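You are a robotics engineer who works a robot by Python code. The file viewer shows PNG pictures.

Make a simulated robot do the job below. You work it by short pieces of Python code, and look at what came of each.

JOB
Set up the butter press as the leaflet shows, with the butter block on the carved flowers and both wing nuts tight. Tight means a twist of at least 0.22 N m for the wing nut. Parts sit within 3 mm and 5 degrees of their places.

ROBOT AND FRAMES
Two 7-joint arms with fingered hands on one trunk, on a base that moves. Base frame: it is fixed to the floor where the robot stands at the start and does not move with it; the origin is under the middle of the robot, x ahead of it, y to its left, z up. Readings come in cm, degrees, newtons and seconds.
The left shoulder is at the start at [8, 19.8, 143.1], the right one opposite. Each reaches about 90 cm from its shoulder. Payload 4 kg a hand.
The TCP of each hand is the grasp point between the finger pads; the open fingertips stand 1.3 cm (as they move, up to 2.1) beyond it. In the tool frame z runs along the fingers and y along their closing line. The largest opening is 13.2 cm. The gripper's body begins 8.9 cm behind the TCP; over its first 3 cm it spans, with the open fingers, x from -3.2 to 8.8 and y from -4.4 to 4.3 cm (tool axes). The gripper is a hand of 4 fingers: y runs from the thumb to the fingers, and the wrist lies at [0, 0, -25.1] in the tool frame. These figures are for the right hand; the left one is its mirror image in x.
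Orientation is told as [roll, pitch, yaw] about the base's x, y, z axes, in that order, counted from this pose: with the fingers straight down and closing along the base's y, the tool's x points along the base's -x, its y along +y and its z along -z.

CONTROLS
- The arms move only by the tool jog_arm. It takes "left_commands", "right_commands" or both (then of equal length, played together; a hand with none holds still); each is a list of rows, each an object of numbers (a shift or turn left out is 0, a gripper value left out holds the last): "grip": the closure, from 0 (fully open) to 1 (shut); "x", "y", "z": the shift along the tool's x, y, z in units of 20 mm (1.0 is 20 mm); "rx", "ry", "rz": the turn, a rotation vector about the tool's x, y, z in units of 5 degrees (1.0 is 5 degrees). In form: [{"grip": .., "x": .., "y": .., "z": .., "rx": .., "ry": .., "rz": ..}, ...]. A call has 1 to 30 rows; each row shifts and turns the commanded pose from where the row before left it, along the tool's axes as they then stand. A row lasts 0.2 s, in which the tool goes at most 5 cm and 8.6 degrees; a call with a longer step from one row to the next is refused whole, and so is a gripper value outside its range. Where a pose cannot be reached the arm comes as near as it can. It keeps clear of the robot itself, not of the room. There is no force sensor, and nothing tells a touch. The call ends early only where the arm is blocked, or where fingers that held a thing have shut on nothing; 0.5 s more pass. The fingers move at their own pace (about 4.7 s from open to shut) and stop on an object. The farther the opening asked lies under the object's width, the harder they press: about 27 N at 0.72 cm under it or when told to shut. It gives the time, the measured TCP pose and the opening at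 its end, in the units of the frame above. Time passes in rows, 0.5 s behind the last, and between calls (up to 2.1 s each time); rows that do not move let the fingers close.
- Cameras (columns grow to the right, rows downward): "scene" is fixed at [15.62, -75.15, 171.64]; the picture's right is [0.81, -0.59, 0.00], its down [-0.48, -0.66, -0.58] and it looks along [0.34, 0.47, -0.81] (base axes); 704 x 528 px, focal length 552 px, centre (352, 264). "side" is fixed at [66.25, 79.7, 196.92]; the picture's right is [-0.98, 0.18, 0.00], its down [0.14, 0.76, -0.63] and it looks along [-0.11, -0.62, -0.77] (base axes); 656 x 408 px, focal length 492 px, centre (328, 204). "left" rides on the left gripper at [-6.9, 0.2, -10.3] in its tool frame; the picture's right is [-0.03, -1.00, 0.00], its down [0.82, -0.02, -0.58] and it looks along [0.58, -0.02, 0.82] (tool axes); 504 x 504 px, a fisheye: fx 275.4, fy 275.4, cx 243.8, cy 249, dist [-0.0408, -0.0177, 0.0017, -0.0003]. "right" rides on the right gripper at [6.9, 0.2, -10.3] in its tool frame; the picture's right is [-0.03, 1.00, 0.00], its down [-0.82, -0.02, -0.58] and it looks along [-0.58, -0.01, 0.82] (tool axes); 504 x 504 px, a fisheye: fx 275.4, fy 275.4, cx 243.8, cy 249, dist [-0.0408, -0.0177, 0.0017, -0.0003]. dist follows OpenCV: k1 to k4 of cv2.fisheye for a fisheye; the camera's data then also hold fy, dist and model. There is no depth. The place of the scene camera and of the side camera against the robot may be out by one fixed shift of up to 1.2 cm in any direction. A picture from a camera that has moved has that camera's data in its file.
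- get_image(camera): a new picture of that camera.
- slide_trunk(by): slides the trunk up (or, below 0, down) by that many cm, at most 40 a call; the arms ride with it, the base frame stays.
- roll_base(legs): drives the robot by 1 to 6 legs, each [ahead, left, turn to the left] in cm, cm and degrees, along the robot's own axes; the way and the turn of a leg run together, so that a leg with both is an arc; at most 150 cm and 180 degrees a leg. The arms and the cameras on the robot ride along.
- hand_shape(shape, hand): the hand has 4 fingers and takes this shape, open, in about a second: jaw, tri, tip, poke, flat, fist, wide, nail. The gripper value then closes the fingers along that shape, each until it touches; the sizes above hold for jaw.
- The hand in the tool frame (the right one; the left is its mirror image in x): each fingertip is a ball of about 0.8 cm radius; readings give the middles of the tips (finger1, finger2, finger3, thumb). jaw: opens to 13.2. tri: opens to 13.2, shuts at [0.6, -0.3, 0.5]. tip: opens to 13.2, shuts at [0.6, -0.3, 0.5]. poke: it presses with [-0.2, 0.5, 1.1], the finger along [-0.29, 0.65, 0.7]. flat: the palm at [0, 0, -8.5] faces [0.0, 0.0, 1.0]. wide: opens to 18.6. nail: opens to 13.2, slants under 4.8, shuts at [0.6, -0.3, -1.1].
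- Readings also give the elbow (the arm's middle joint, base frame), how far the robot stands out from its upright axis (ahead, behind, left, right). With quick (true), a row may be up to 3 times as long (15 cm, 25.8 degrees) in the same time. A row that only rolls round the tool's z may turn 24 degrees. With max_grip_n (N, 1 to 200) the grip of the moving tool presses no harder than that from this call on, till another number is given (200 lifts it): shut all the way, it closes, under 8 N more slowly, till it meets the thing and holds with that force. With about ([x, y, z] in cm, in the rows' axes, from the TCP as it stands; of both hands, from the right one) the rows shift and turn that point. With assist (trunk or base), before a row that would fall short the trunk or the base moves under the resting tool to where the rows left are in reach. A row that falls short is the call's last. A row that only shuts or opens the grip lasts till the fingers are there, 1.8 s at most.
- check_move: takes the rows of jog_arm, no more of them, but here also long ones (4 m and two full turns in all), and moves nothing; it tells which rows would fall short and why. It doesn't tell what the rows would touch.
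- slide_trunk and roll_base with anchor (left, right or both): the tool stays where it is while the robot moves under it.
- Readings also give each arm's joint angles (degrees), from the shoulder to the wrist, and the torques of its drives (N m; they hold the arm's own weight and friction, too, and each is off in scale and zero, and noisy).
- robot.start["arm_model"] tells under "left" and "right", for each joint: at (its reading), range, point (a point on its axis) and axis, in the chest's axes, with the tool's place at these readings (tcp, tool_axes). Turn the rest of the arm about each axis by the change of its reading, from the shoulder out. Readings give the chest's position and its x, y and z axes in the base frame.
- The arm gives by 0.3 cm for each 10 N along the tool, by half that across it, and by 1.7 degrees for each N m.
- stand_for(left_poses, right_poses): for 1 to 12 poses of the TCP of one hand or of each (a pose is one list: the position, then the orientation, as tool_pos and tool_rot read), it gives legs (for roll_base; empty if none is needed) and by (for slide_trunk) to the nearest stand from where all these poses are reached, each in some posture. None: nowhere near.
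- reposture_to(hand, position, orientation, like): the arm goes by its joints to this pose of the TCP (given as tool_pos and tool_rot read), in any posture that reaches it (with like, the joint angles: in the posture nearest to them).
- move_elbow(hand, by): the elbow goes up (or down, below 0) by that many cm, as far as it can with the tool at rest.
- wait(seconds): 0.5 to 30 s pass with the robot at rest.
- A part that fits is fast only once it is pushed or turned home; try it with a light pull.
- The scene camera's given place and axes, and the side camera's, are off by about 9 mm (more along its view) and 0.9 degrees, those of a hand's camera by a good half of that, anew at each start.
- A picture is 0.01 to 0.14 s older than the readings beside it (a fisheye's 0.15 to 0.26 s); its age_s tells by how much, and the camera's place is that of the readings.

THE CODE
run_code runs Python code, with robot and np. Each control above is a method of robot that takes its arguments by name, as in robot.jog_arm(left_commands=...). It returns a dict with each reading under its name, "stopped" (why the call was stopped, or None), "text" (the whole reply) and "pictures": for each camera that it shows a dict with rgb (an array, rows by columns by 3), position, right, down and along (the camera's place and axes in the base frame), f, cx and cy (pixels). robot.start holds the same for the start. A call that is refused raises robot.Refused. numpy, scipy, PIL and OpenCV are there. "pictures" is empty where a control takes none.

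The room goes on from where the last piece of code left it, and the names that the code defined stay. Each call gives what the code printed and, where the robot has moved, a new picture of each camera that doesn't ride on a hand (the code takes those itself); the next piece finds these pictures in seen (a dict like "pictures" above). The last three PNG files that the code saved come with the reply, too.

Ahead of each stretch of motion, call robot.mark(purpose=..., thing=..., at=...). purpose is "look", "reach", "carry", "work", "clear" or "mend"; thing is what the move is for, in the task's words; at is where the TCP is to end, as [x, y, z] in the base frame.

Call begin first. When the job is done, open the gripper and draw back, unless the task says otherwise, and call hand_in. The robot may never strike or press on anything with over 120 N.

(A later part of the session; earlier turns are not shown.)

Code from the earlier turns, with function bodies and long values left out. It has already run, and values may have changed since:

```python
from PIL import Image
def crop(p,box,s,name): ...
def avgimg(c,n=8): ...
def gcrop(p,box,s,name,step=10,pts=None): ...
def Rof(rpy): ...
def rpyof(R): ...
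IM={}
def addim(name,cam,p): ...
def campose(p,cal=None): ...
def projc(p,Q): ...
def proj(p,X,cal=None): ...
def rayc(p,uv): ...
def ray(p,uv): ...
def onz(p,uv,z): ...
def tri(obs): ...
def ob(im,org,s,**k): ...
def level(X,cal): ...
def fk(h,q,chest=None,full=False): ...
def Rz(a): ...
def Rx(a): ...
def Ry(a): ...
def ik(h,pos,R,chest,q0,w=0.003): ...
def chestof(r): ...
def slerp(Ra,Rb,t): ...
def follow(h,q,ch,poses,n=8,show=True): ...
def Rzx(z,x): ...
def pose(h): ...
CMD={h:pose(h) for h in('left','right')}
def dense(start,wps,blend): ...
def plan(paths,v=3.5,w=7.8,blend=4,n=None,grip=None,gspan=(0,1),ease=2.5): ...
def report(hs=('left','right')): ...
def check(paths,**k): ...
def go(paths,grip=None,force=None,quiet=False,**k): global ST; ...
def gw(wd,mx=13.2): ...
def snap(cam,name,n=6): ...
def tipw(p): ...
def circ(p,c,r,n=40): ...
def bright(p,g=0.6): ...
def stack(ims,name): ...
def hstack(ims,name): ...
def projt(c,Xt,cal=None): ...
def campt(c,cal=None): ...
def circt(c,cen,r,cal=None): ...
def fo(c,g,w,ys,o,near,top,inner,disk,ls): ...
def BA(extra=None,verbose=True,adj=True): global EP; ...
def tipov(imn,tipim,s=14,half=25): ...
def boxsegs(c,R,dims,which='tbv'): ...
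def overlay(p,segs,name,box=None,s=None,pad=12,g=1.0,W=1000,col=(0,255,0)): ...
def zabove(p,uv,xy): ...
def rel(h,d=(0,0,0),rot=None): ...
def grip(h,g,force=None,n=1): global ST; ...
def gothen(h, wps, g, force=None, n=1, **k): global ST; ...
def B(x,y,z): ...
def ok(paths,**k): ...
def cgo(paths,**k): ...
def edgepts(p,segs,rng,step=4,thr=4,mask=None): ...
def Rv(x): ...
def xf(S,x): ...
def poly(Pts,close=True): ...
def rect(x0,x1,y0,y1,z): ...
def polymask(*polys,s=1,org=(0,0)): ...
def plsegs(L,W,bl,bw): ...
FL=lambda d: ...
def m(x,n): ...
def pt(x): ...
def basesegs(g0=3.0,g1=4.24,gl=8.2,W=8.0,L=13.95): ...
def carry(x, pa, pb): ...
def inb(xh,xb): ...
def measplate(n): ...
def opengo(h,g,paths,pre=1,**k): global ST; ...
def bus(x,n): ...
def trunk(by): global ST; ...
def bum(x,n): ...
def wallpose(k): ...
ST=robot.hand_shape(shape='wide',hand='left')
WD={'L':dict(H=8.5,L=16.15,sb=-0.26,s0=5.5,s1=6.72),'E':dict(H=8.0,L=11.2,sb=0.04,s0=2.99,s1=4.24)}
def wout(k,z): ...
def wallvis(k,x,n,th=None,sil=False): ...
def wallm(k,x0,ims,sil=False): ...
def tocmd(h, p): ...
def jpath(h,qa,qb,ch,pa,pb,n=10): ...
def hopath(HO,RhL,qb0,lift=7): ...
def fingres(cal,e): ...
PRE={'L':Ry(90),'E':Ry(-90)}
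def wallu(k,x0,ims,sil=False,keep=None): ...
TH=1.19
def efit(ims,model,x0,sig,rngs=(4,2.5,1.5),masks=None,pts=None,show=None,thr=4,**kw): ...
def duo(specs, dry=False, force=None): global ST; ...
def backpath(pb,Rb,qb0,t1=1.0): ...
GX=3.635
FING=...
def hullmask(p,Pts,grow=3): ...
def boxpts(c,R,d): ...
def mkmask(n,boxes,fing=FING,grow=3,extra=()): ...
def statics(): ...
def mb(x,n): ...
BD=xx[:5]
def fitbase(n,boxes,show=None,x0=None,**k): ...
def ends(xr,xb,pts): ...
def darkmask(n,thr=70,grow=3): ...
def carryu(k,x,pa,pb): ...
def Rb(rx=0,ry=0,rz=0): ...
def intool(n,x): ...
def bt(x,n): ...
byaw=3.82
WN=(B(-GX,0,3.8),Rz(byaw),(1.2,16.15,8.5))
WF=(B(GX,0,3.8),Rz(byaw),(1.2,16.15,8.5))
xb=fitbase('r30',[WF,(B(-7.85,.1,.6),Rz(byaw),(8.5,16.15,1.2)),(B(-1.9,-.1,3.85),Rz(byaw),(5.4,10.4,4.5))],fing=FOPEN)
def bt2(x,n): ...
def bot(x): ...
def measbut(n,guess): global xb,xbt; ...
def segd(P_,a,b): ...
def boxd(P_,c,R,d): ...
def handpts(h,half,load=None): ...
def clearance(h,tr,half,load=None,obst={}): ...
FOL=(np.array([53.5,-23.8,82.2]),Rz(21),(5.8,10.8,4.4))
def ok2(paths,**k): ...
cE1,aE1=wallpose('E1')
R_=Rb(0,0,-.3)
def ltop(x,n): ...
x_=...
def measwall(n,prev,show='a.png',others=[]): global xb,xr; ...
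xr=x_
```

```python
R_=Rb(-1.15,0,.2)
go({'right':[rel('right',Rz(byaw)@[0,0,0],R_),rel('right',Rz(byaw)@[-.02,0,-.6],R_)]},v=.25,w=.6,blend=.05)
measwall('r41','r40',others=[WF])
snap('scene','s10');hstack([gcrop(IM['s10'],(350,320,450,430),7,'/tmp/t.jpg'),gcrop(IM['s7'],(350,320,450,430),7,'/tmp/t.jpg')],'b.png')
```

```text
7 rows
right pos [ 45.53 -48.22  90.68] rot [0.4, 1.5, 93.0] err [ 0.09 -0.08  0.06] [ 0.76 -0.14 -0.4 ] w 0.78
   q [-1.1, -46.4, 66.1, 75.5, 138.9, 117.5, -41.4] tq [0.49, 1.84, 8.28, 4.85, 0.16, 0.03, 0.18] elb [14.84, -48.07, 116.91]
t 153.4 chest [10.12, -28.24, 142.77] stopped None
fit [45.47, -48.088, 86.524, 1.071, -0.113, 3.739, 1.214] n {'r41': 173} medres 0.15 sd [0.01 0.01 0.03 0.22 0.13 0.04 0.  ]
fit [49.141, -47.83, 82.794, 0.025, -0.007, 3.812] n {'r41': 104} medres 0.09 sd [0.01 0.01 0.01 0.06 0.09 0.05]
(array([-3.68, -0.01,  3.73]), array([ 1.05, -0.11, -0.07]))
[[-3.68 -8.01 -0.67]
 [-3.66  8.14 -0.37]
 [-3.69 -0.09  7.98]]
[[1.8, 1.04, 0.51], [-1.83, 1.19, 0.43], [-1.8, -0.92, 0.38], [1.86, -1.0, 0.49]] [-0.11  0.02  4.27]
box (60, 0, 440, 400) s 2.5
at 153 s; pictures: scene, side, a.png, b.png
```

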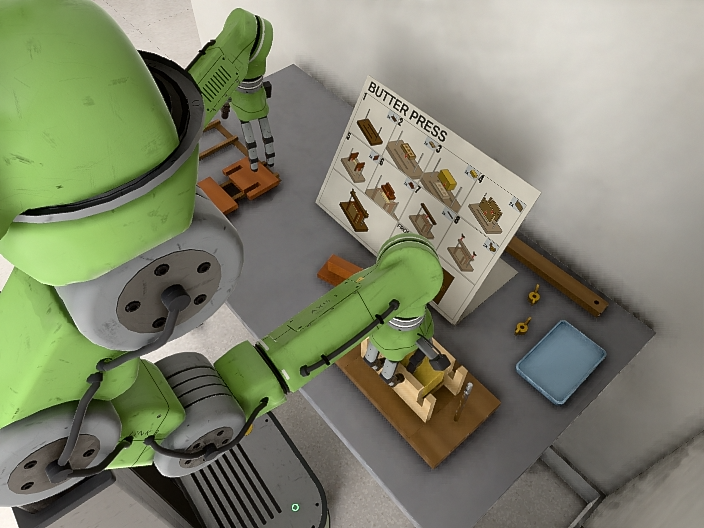

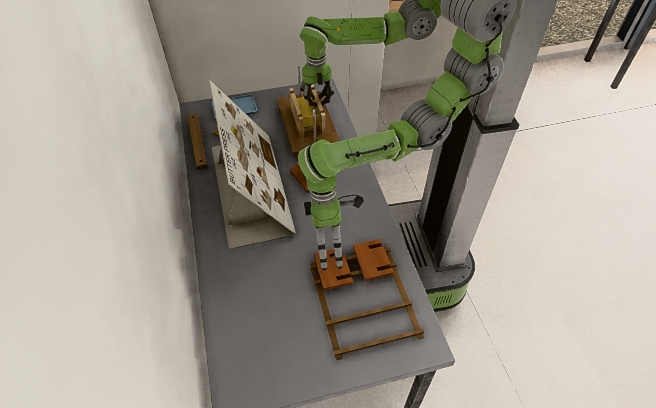

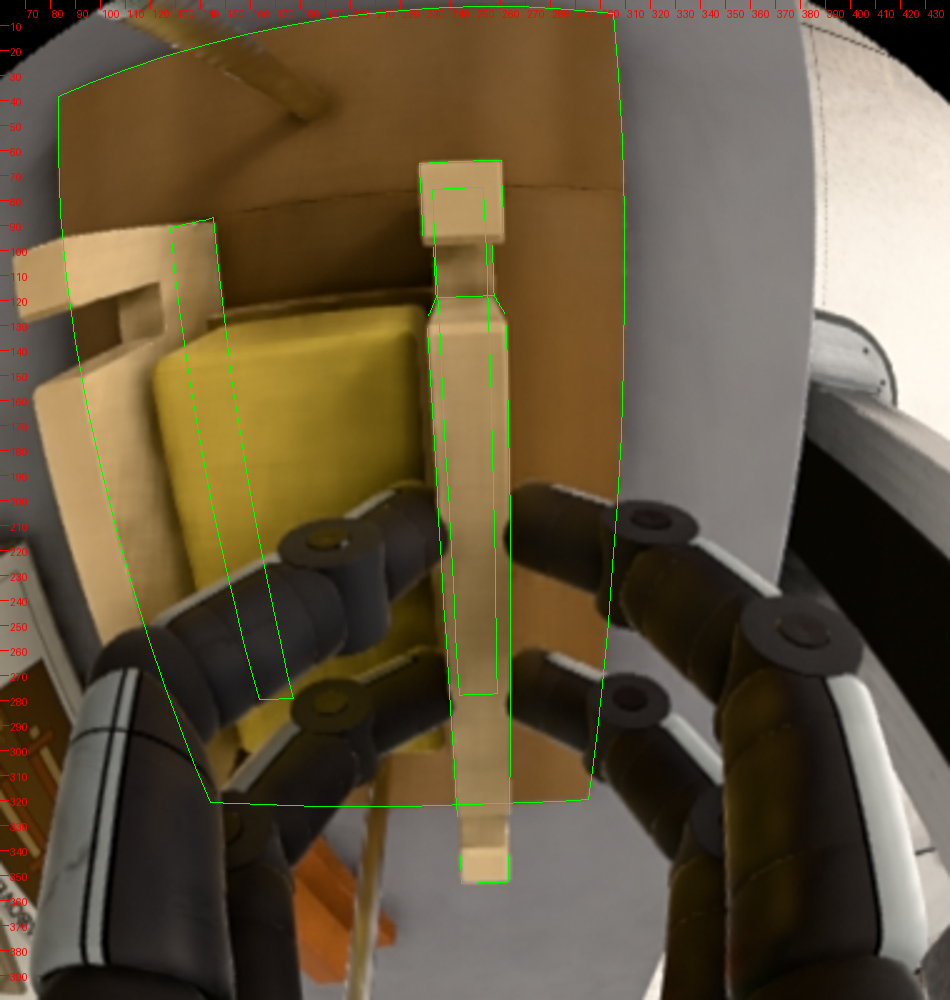

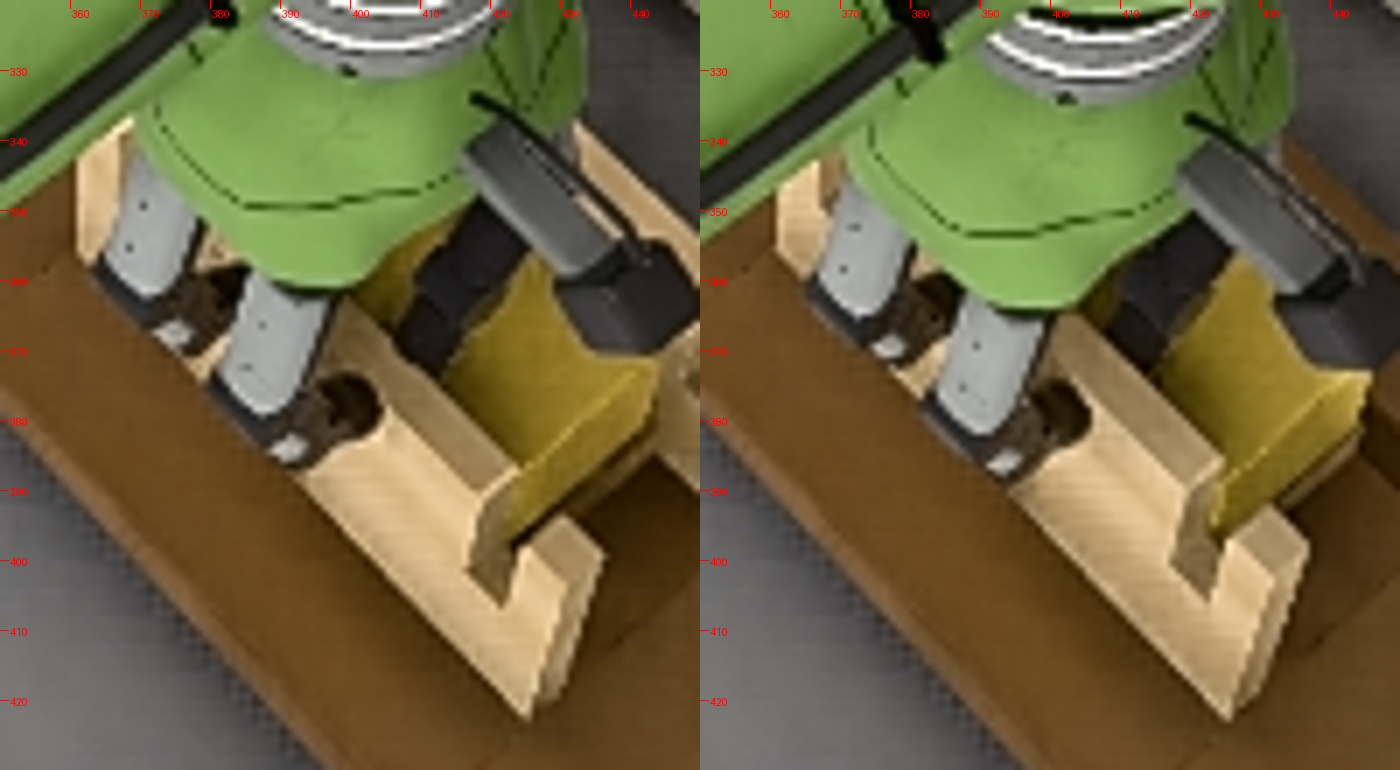

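```python
g=cE1+[-.65,.1,-.6+.35]
robot.mark(purpose='clear',thing='long wall',at=[56,-46,106])
opengo('right',gw(2.8),{'right':[(B(-GX,0,13),CMD['right'][1]),(B(2,0,19),Rof([0,0,byaw+90])),([56,-46,106],Rof([0,0,byaw+100]))],'left':[(g+[0,0,5],Rof([0,0,180+aE1])),(g,Rof([0,0,180+aE1]))]},blend=3,v=2.6)
p=snap('left','l21')
x1=np.r_[cE1-[0,0,.6],0,0,aE1]
xw=efit(['l21'],wallm('E',x1,['l21']),x1,[.3,.3,.3,.2,.2,1],rngs=(8,4,2,1.5))
print(intool('l21',xw))
p=snap('right','r42'); snap('scene','s11')
def measLong(n,others=[],fing=FING):
    global xb
    xb=fitbase(n,[WN,WF]+others,fing=fing); out=[]
    for sx in(-1,1):
        x0=np.r_[xf([sx*GX,0,3.8],xb),xb[3:]]
        def m(x,n_): 
            R=Rv(xb[3:])@Rv([0,x[2],x[3]]); c=xf([sx*GX+x[0],x[1],-.45],xb)+R@[0,0,4.25]
            S=np.array(rect(-.6,.6,-8.075,-6.87,4.25)+rect(-.6,.6,-5.35,5.35,4.25)+rect(-.6,.6,6.87,8.075,4.25)); S=S[[0,1,3,5,7,9,10,11]]
            return S@R.T+c
        x=efit([n],m,[0,0,0,0],[.04,.15,1,.4],masks={n:mkmask(n,others,fing=fing)},rngs=(3,2,1.5))
        print('wall',sx,'top x',round(sx*GX+x[0]+8.5*np.radians(x[2]),3),'y',round(x[1],3),'yaw',round(x[3],2)); out.append(m(x,n))
    overlay(IM[n],np.vstack(out),'b.png',pad=25)
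measLong('r42')
```

```text
right pos [ 56.14 -46.1  106.07] rot [0.1, -0.4, 103.6] err [ 0.14 -0.1   0.07] [ 0.36  0.19 -0.22] w 2.9
   q [-2.5, -28.0, 87.8, 52.8, 120.3, 147.9, -70.9] tq [0.7, 7.3, 12.78, 5.36, 0.02, 0.07, 0.2] elb [26.35, -47.88, 122.83]
left pos [51.13 11.35 82.54] rot [-0.2, -0.1, -175.4] err [-0.02  0.11  0.17] [0.19 0.12 0.32] w 13.66
   q [30.8, -5.6, 27.8, 66.2, 145.7, 107.3, 29.5] tq [0.58, 8.21, 10.55, 7.04, -0.09, 0.19, -0.16] elb [25.39, -4.41, 112.01]
t 157.1 chest [10.2, -28.06, 142.98] stopped None
fit [51.985, 11.117, 81.945, -0.037, 0.425, 4.062] n {'l21': 370} medres 0.32 sd [0.   0.   0.   0.07 0.06 0.04]
(array([0.73, 0.24, 0.56]), array([[ 1.  ,  0.01,  0.01],
       [ 0.01, -1.  , -0.  ],
       [ 0.01,  0.  , -1.  ]]))
fit [49.293, -47.91, 82.86, -0.025, 0.019, 3.753] n {'r42': 81} medres 0.12 sd [0.01 0.02 0.03 0.09 0.1  0.08]
fit [-0.011, -0.083, -0.606, 0.026] n {'r42': 52} medres 0.1 sd [0.03 0.04 0.22 0.13]
wall -1 top x -3.736 y -0.083 yaw 0.03
fit [-0.009, -0.019, -0.739, -0.088] n {'r42': 53} medres 0.05 sd [0.03 0.03 0.22 0.12]
wall 1 top x 3.517 y -0.019 yaw -0.09
box (239, 44, 402, 256) s 4
at 157 s; pictures: scene, side, b.png
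```

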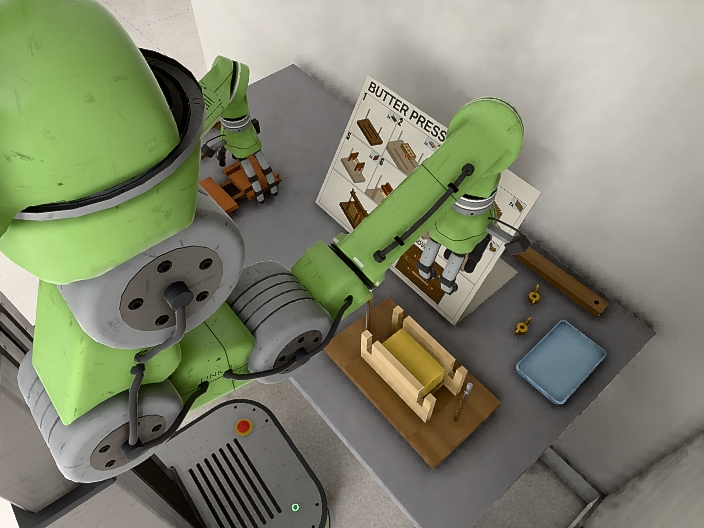

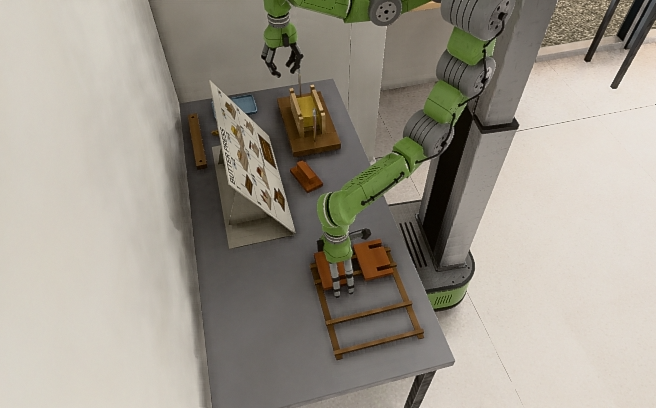

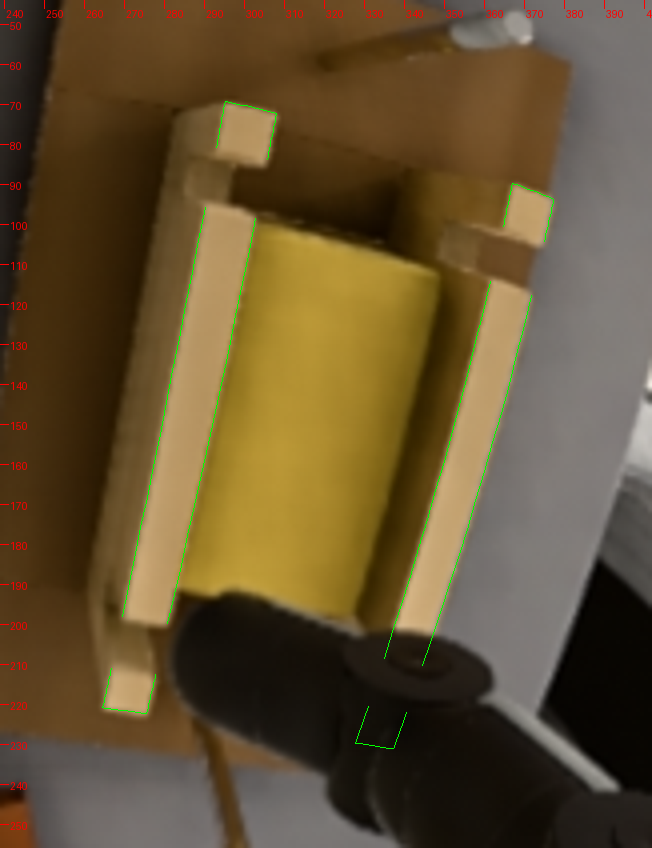

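```python
robot.mark(purpose='reach',thing='end wall',at=list(CMD['left'][0]))
gothen('left',[(CMD['left'][0]+CMD['left'][1]@[0,.24,.25],CMD['left'][1])],1.0,force=15)
p=snap('left','l22')
def fitdims(k,ims,x0,show=None):
    V={n:wallvis(k,np.array(x0),n) for n in ims}; keys=['H','sb','s0','s1']; old=dict(WD[k])
    def m(x,n):
        WD[k].update(zip(keys,x[6:10])); O=np.array(wout(k,0)); WD[k].update(old)
        return xf([O[i]+[0,0,s*x[10]/2] for i,s in V[n]],x)
    return efit(ims,m,np.r_[x0[:6],[old[a] for a in keys],1.19],[.3,.3,.3,.5,.5,1,.1,.1,.1,.1,.03],rngs=(5,3,2,1.5),show=show)
fitdims('E',['l21'],xw)
fitdims('L',['l11'],[50.372,29.575,82.056,0.033,0.281,3.994])
xw=efit(['l22'],wallm('E',xw,['l22']),xw,[.3,.3,.3,1,1,1],rngs=(8,4,2,1.5)); print(intool('l22',xw))
gcrop(bright(IM['l21'],.7),(90,140,410,280),5,'a.png')
```

```text
left pos [51.19 11.16 82.38] rot [-0.2, -0.1, -175.4] err [0.02 0.16 0.26] [0.19 0.12 0.32] w 10.77
   q [30.5, -5.5, 27.5, 66.1, 145.9, 106.9, 30.0] tq [-0.19, 9.06, 10.58, 6.78, -0.3, 0.22, -0.15] elb [25.39, -4.41, 112.01]
t 159.2 chest [10.22, -28.05, 142.98] stopped None
   tips [[-1.79, 5.97, 0.62], [1.8, 6.11, 0.59], [1.78, -6.16, 0.48], [-1.83, -6.17, 0.56]]
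fit [51.987, 11.117, 81.927, -0.039, 0.208, 4.054, 7.985, 0.077, 2.98, 4.283, 1.186] n {'l21': 372} medres 0.12 sd [0.01 0.   0.01 0.07 0.11 0.04 0.01 0.01 0.   0.   0.01]
fit [50.369, 29.49, 82.06, 0.014, 0.035, 3.993, 8.464, -0.247, 5.441, 6.737, 1.178] n {'l11': 464} medres 0.12 sd [0.01 0.   0.01 0.04 0.08 0.03 0.01 0.01 0.   0.01 0.01]
fit [51.804, 11.238, 82.098, 0.034, 0.591, 3.73] n {'l22': 372} medres 0.34 sd [0.   0.   0.   0.07 0.06 0.04]
(array([ 0.68, -0.02,  0.32]), array([[ 1.  ,  0.01,  0.01],
       [ 0.01, -1.  , -0.  ],
       [ 0.01,  0.  , -1.  ]]))
at 159 s; pictures: scene, side, a.png
```

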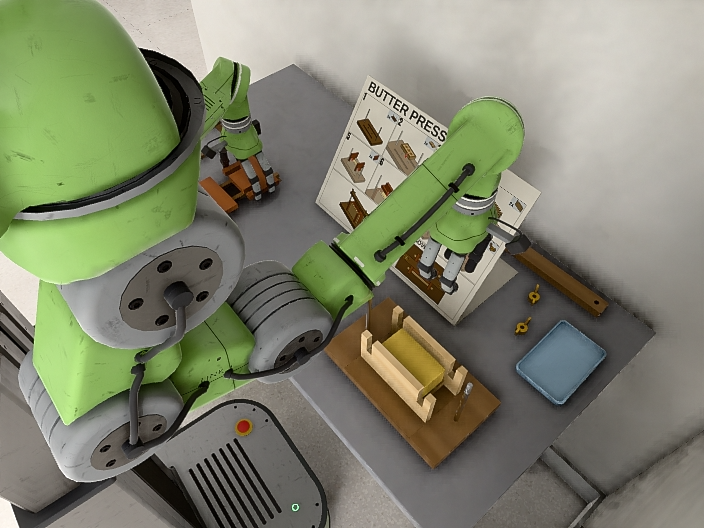

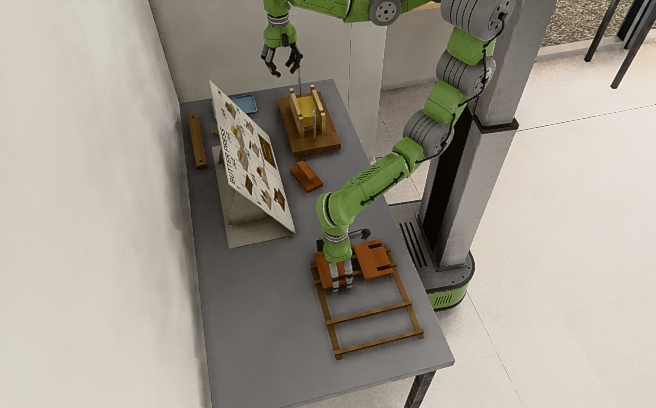

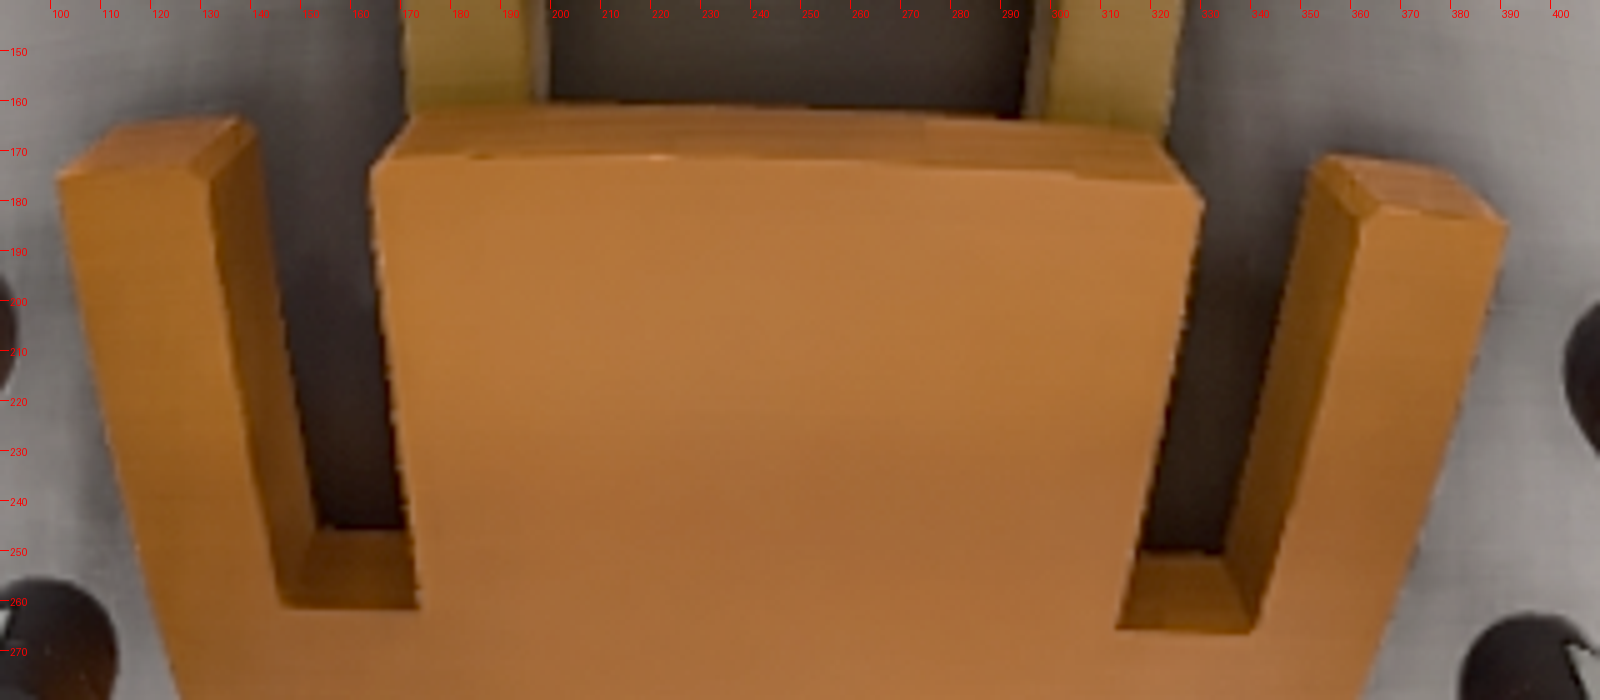

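```python
import inspect
ps=snap('scene','s12',2); pd=snap('side','d10',2); pl=snap('left','l23',2)
Image.fromarray(ps['rgb']).resize((1408,1056),Image.LANCZOS).save('a.png'); Image.fromarray(pd['rgb']).resize((1312,816),Image.LANCZOS).save('b.png'); Image.fromarray(pl['rgb']).resize((1008,1008),Image.LANCZOS).save('c.png')
report()
HOE=np.array([57,-21,102.]); RhE=Rzx(Rz(18)@np.array([1,0,0.]),np.array([0,0,1.]))
jp=hopath(HOE,RhE,[-55,-22,16,87,63,85,164])
for p_,R_ in jp: print(p_.round(1),R_[:,2].round(2),R_[:,0].round(2))
print(ok({'left':jp},blend=3,v=3.5,w=8.4))
print(PRE, TH, xw)
```

```text
left pos [51.19 11.16 82.38] rot [-0.2, -0.1, -175.4] err [0.02 0.16 0.26] [0.19 0.12 0.32] w 10.77
   q [30.5, -5.5, 27.5, 66.1, 145.9, 106.9, 30.0] tq [-0.19, 9.06, 10.58, 6.78, -0.3, 0.22, -0.15] elb [25.39, -4.41, 112.01]
right pos [ 56.19 -46.12 106.06] rot [0.1, -0.4, 103.6] err [ 0.19 -0.12  0.06] [ 0.36  0.19 -0.22] w 2.9
   q [-2.5, -27.9, 87.8, 52.7, 120.4, 147.8, -70.8] tq [0.49, 6.98, 12.7, 5.43, 0.06, 0.02, 0.18] elb [26.35, -47.88, 122.83]
t 159.2 chest [10.22, -28.05, 142.98] stopped None
[ 30. -11.  39.  71. 138. 122.  22.] [-54. -21.  16.  86.  62.  85. 165.] 0.0
[51.2 11.  89.1] [ 0.  0. -1.] [1.   0.07 0.  ]
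[52.1  9.6 91.6] [-0.05  0.16 -0.99] [ 0.99  0.16 -0.03]
[52.9  8.3 93.8] [-0.06  0.32 -0.94] [0.97 0.23 0.02]
[53.7  6.9 95.7] [-0.01  0.48 -0.88] [0.96 0.26 0.13]
[54.4  5.2 97.4] [ 0.08  0.61 -0.79] [0.93 0.24 0.29]
[55.1  2.8 98.8] [ 0.22  0.7  -0.68] [0.86 0.18 0.47]
[55.7 -0.3 99.9] [ 0.38  0.74 -0.55] [0.76 0.09 0.65]
[ 56.2  -4.3 100.8] [ 0.55  0.72 -0.41] [ 0.6 -0.   0.8]
[ 56.6  -9.2 101.5] [ 0.72  0.64 -0.27] [ 0.4  -0.06  0.91]
[ 56.9 -14.9 101.9] [ 0.86  0.5  -0.13] [ 0.19 -0.07  0.98]
[ 57. -21. 102.] [0.95 0.31 0.  ] [0. 0. 1.]
True
{'L': array([[ 0.,  0.,  1.],
       [ 0.,  1.,  0.],
       [-1.,  0.,  0.]]), 'E': array([[ 0., -0., -1.],
       [ 0.,  1., -0.],
       [ 1.,  0.,  0.]])} 1.19 [51.8  11.24 82.1   0.03  0.59  3.73]
at 159 s; pictures: scene, side, a.png, b.png, c.png
```

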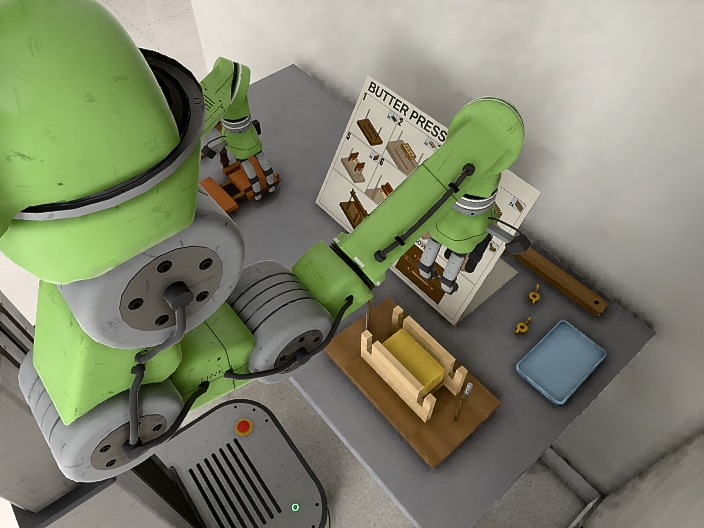

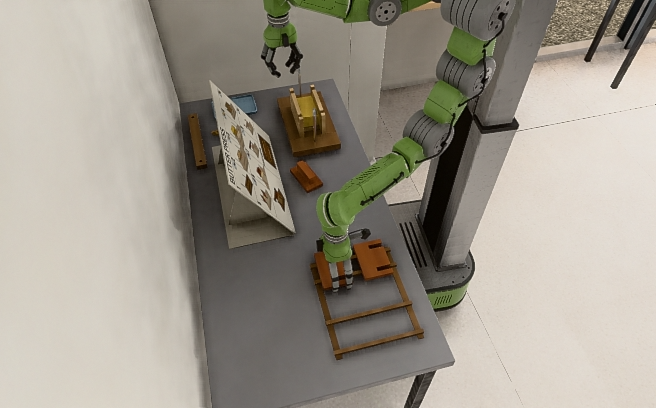

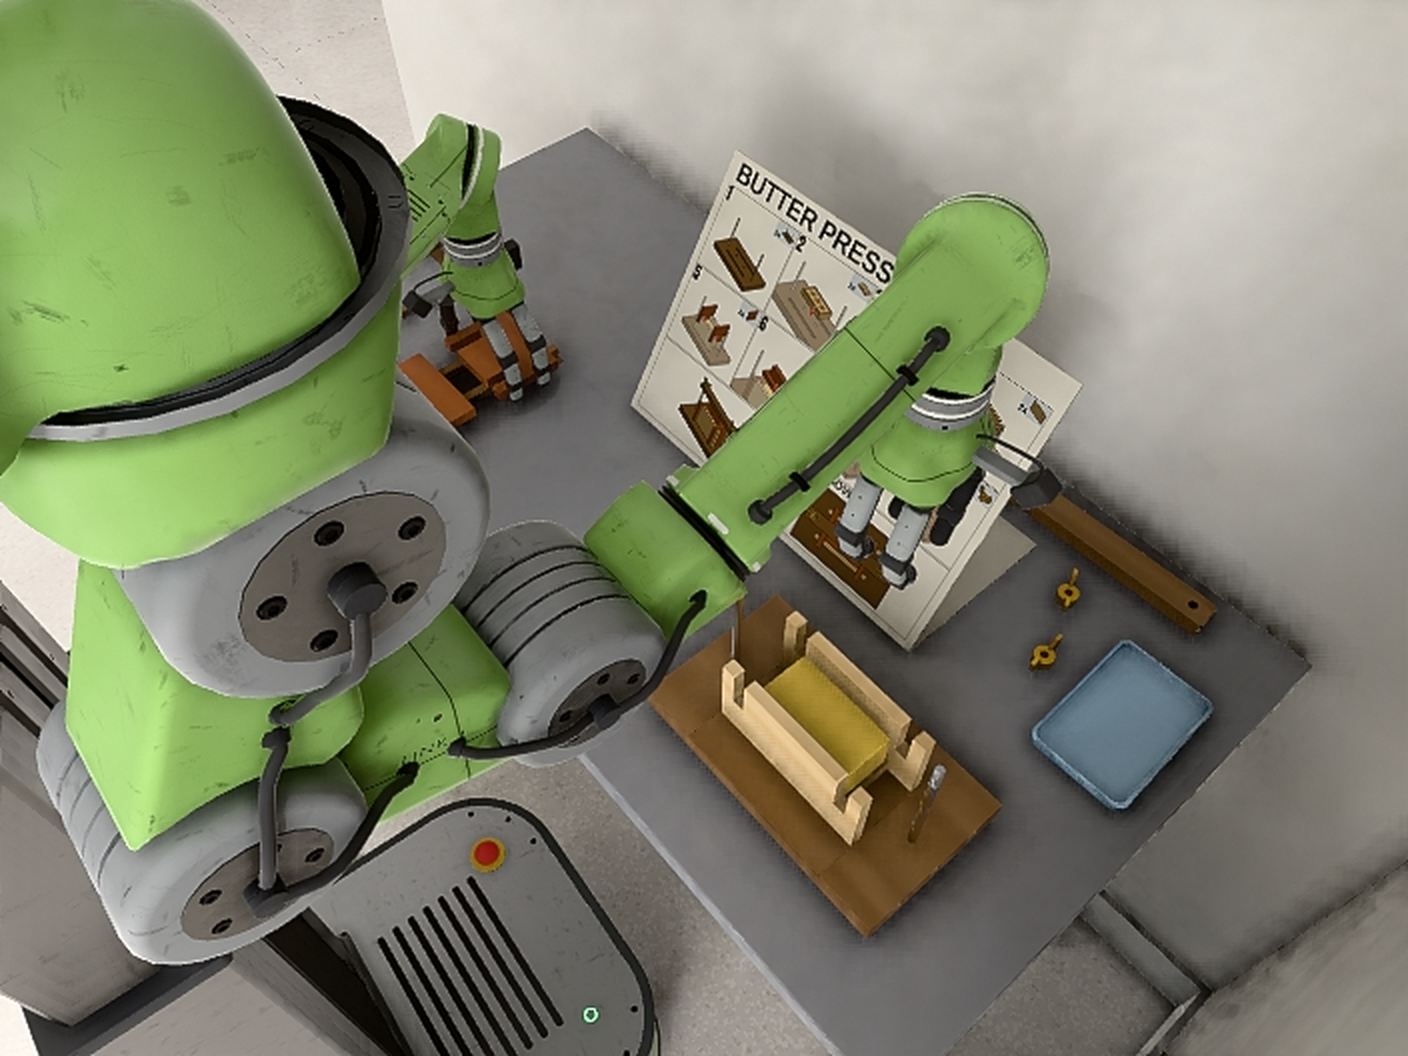

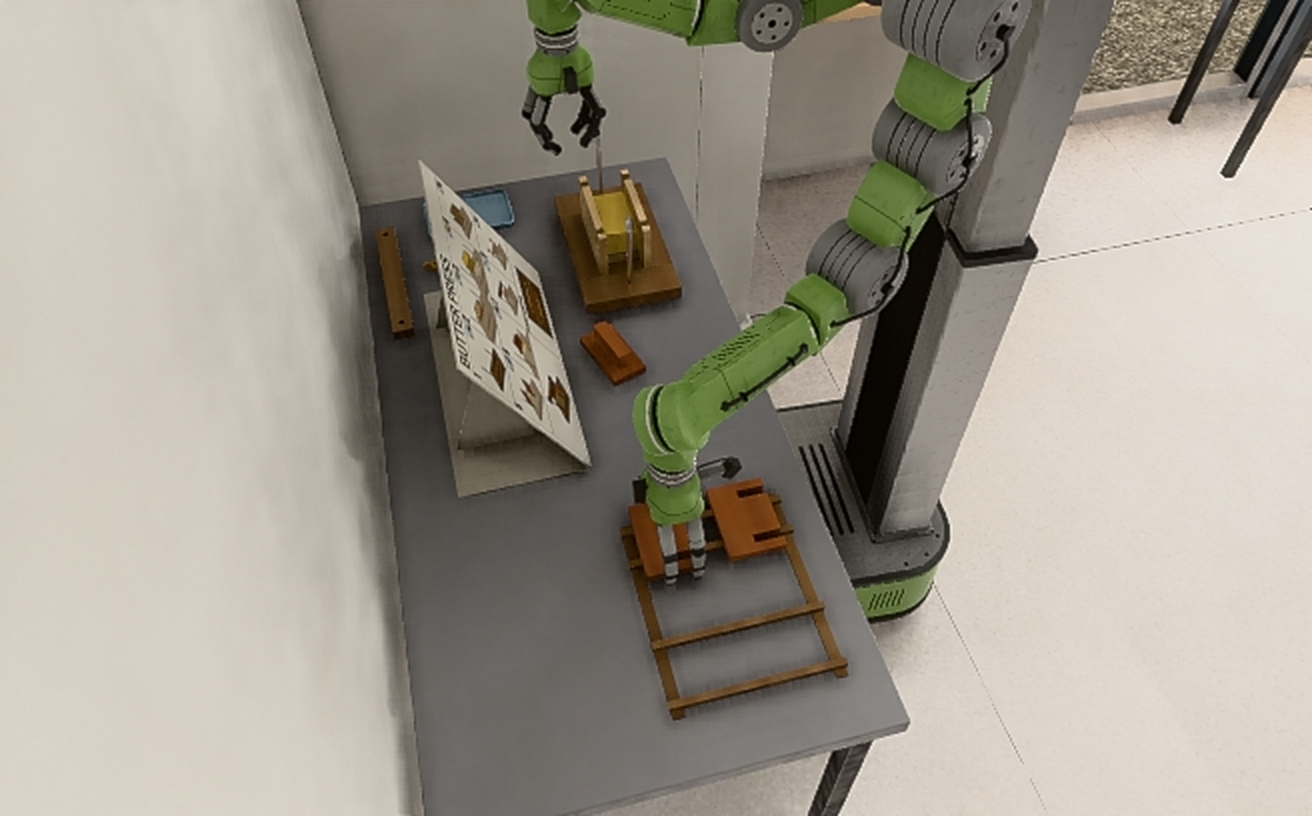

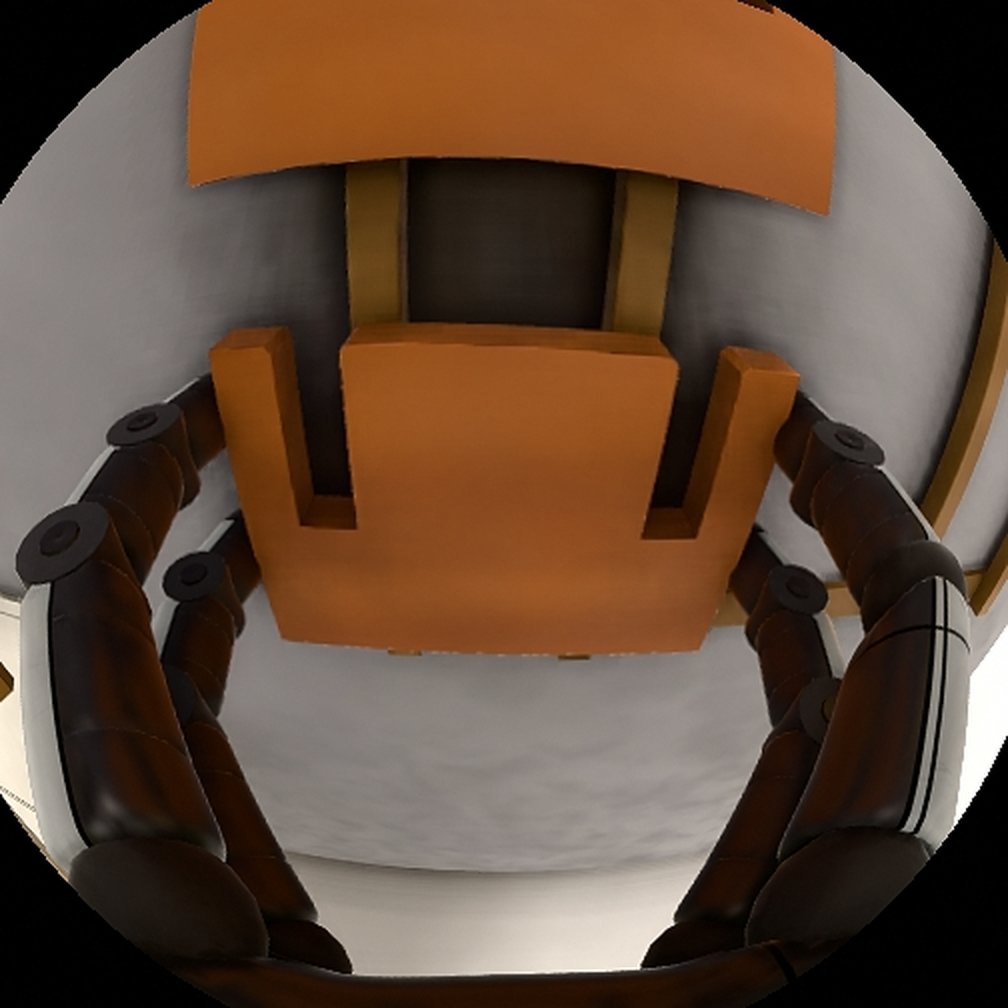

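```python
WD['L'].update(H=8.464,sb=-.247,s0=5.441,s1=6.737); WD['E'].update(H=7.985,L=11.2,sb=.077,s0=2.98,s1=4.283)
rows,traj=plan({'left':jp},blend=3,v=3.5,w=8.4)
loadE=np.array([(x,y,z) for x in(-3.3,4.7) for y in(-5.6,5.6) for z in(-.3,.9)])
clearance('left',traj['left'][3:],7.5,loadE,{'fol':FOL})
print(len(rows['left']))
robot.mark(purpose='carry',thing='end wall',at=[57,-21,102])
cgo({'left':jp},blend=3,v=3.5,w=8.4)
p=snap('left','l24')
x0=carryu('E',xw,'l22','l24'); print(x0)
xu=efit(['l24'],wallu('E',x0,['l24']),x0,[.3,.3,.3,3,3,3],rngs=(6,4,2.5,1.5),show='a.png')
print(intool('l24',xu)[0])
```

```text
{'rodL': 7.8, 'rodR': 29.4, 'leaf': 6.4, 'zmin': 88.7, 'fol': 8.5}
20
20 rows
left pos [ 57.11 -21.05 101.95] rot [-148.6, 89.7, 49.6] err [ 0.11 -0.05 -0.05] [ 0.23 -0.19  0.2 ] w 10.73
   q [-53.7, -20.3, 13.9, 87.6, 62.0, 85.7, 164.4] tq [0.52, 4.28, 7.37, 6.56, -1.35, -0.03, -0.16] elb [15.29, -5.14, 110.07]
t 163.7 chest [10.15, -28.2, 143.16] stopped None
[ 57.46 -21.06 102.66   0.92   0.39  18.23]
fit [57.505, -21.043, 102.677, 0.933, -0.363, 18.149] n {'l24': 365} medres 0.19 sd [0.   0.   0.   0.04 0.06 0.07]
box (92, 149, 411, 339) s 3
[ 0.7  -0.02  0.36]
at 164 s; pictures: scene, side, a.png
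```

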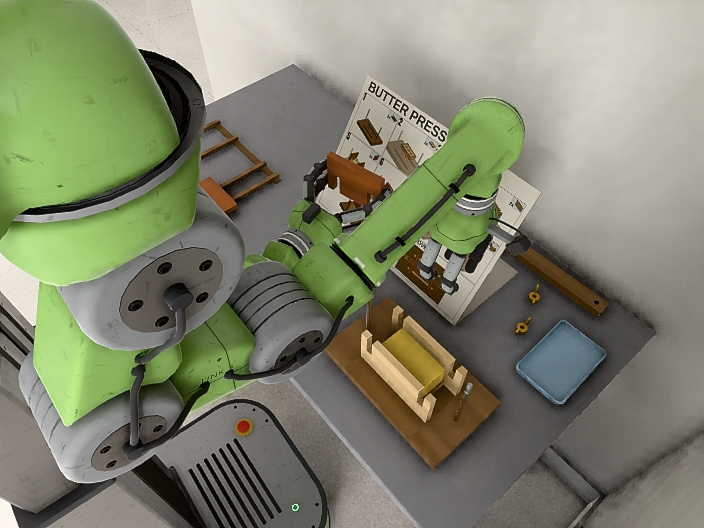

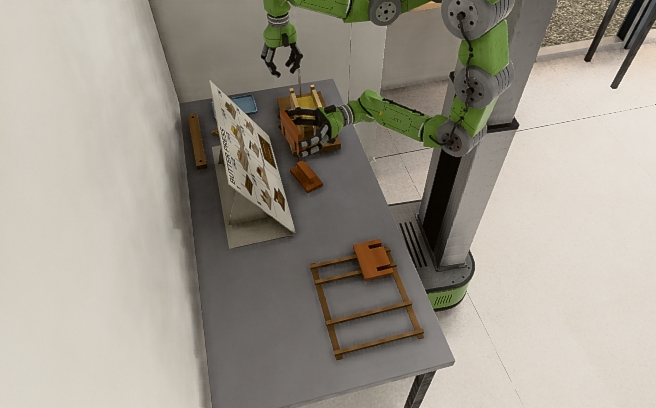

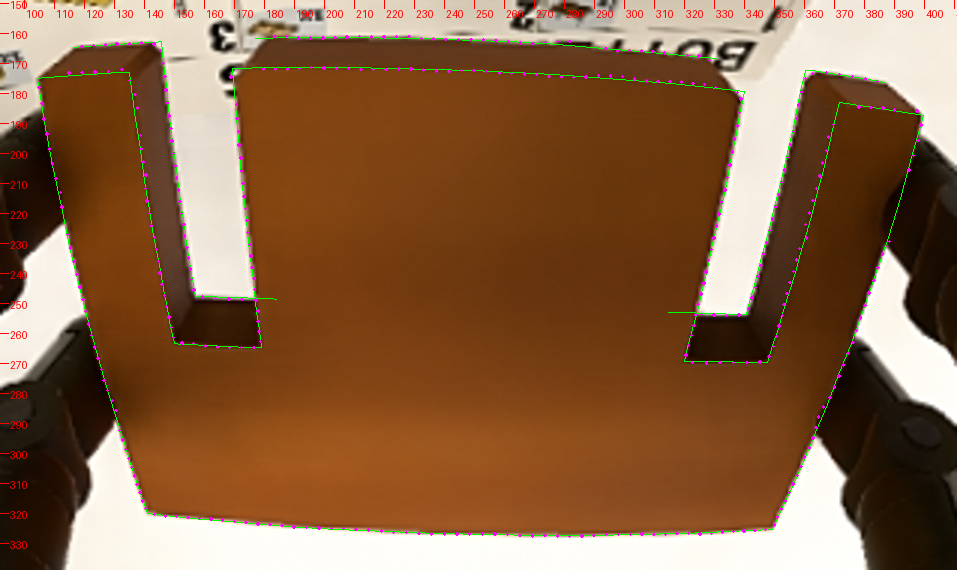

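```python
R0=Rof([0,0,0])
top=xf([0,0,WD['E']['H']/2],xu); print(top)
Rg=Rv(xu[3:6])@Rz(90)@R0
robot.mark(purpose='reach',thing='end wall',at=[round(float(a),1) for a in top])
tg=top+[-.3,0,2.2]
cgo({'right':[(np.array([57,-37,110.5]),Rg),(tg+[0,-2,1.6],Rg),(tg,Rg)]},blend=3)
p=snap('right','r43')
def etop(x,n):
    t=TH/2; d=WD['E']; h=d['H']/2; l=d['L']/2; S=[]
    for sx in(-t,t): S+=[((sx,-l,h),(sx,l,h))]
    S+=[((-t,-l,h),(t,-l,h)),((-t,l,h),(t,l,h))]*3
    return xf(S,x)
overlay(p,np.vstack([etop(xu,0),wallu('E',xu,['r43'])(xu,'r43')]),'a.png',box=(100,40,400,400),s=3)
```

```text
[ 57.5  -21.11 106.67]
10 rows
right pos [ 57.28 -21.13 108.91] rot [-0.2, -0.9, 108.1] err [ 0.08 -0.02  0.04] [-0.08  0.14 -0.05] w 2.9
   q [-34.0, 1.7, 74.9, 35.7, 122.1, 146.2, -42.4] tq [0.64, 11.93, 13.42, 5.4, 0.11, -0.05, 0.25] elb [32.66, -38.17, 125.77]
t 166.1 chest [10.19, -28.18, 142.95] stopped None
box (100, 40, 400, 400) s 3
at 166 s; pictures: scene, side, a.png
```

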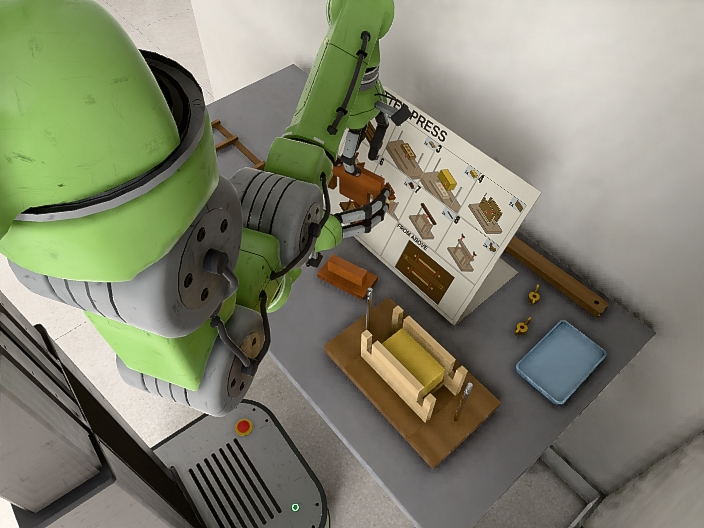

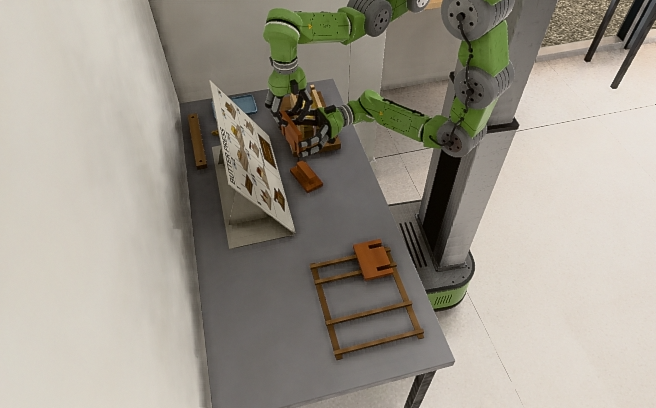

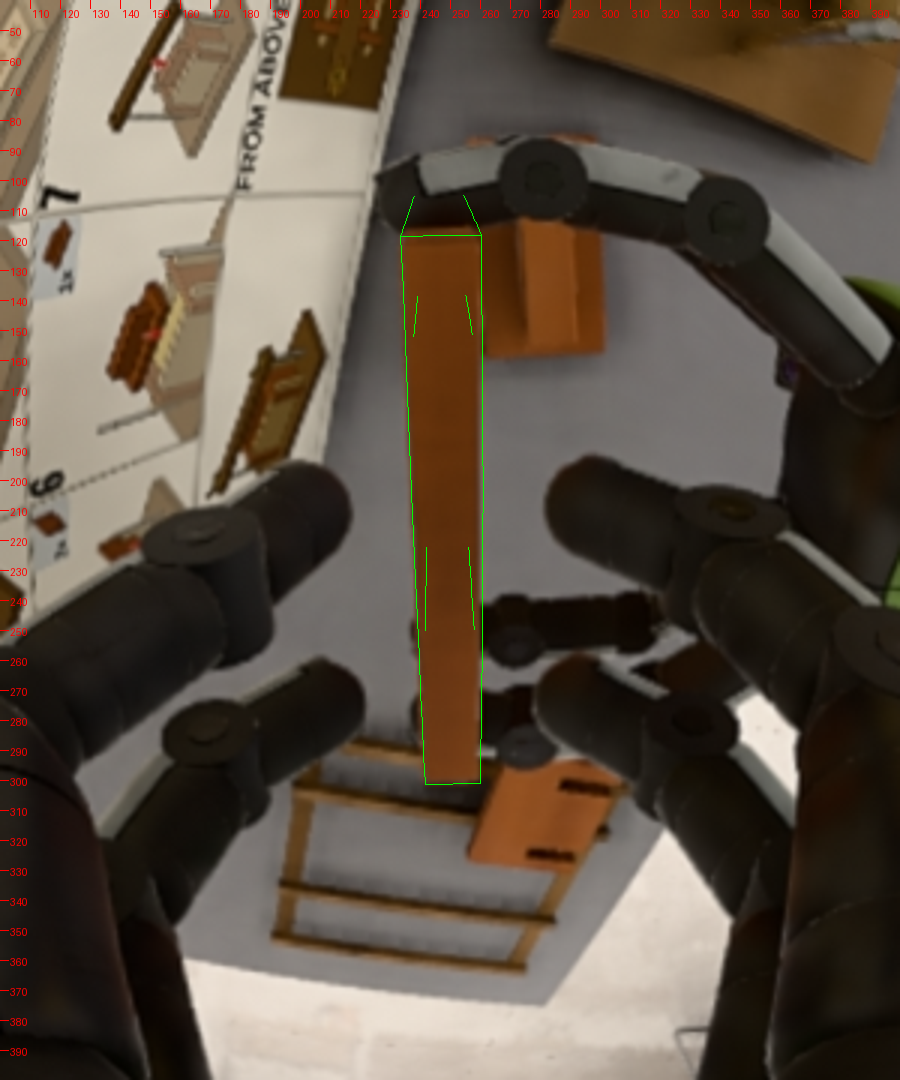

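```python
xr=efit(['r43'],etop,xu,[.2,.2,.1,.3,.3,1],rngs=(4,3,2,1.5),show='a.png')
print(intool('r43',xr)[0], intool('r43',np.r_[xf([0,0,3.99],xr),xr[3:]])[0]); print(intool('r43',xr)[1].round(3)); print(ST['right_fingertips'])
p=snap('left','l25'); Image.fromarray(p['rgb']).resize((1008,1008),Image.LANCZOS).save('b.png')
```

```text
fit [57.561, -21.118, 102.709, 1.355, -0.377, 17.988] n {'r43': 116} medres 0.24 sd [0.02 0.02 0.03 0.21 0.25 0.06]
box (221, 103, 272, 313) s 5
[ 0.16 -0.03  6.04] [ 0.2  -0.02  2.05]
[[ 0.   -1.    0.01]
 [-1.   -0.    0.  ]
 [-0.   -0.01 -1.  ]]
[[1.84, 2.21, 0.49], [-1.82, 2.11, 0.55], [-1.79, -2.21, 0.49], [1.86, -2.17, 0.47]]
at 166 s; pictures: a.png, b.png
```

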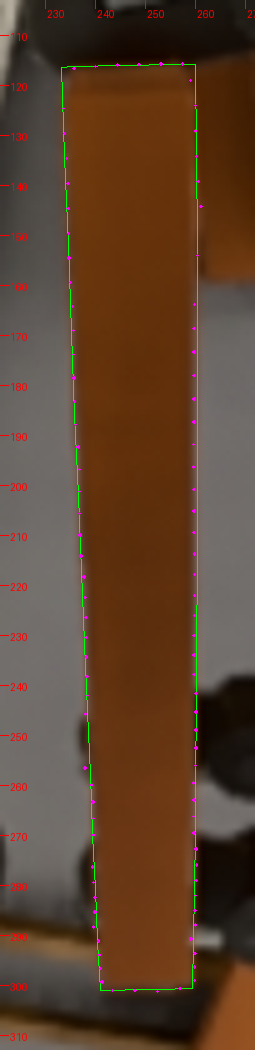

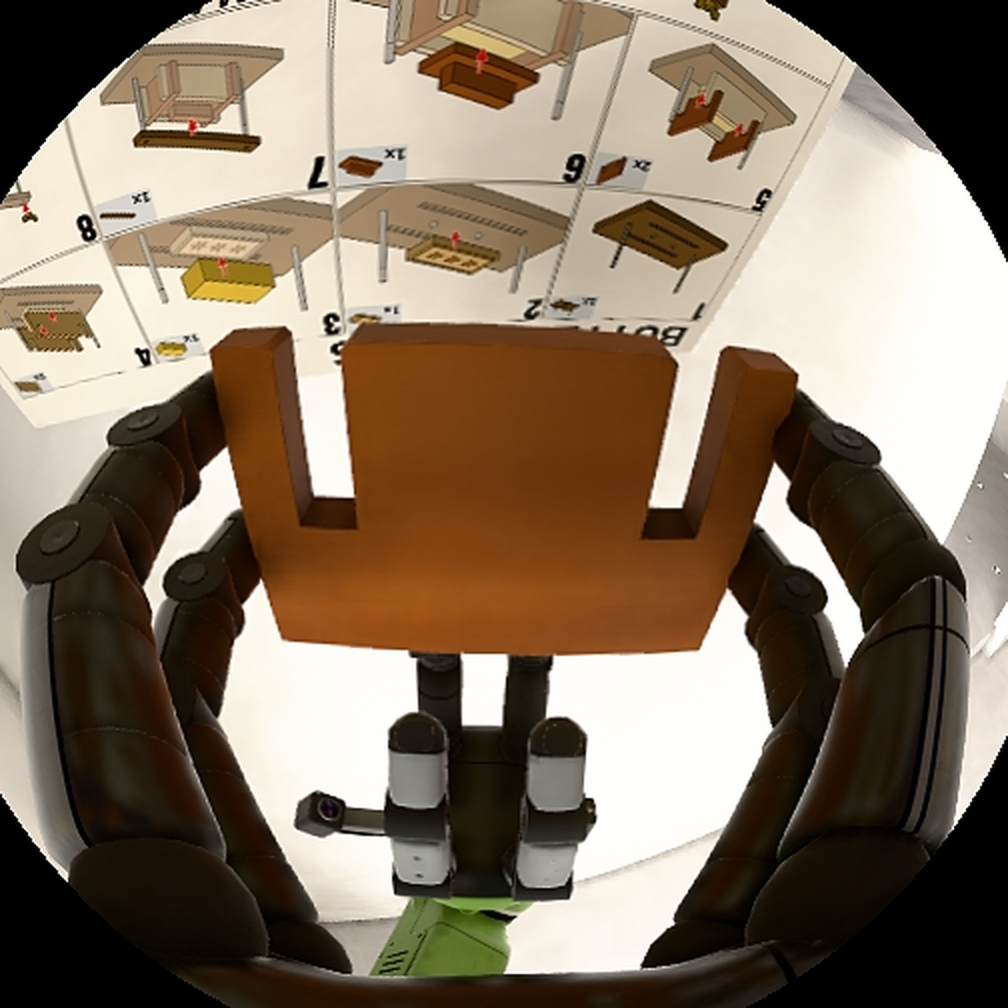

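```python
x1=xu.copy(); x1[:3]+=Rz(18)@np.array([0.03,.1,-.02])
xr=efit(['r43'],etop,x1,[.2,.2,.1,.3,.3,1],rngs=(2,1.5,1.5),show='a.png',thr=1.5)
tt=intool('r43',np.r_[xf([0,0,3.99],xr),xr[3:]])[0]; print(tt)
```

```text
fit [57.484, -20.869, 102.49, 0.904, -0.373, 18.007] n {'r43': 115} medres 0.22 sd [0.02 0.02 0.03 0.21 0.25 0.06]
box (221, 109, 272, 313) s 5
[-0.09 -0.02  2.28]
at 166 s; pictures: a.png
```

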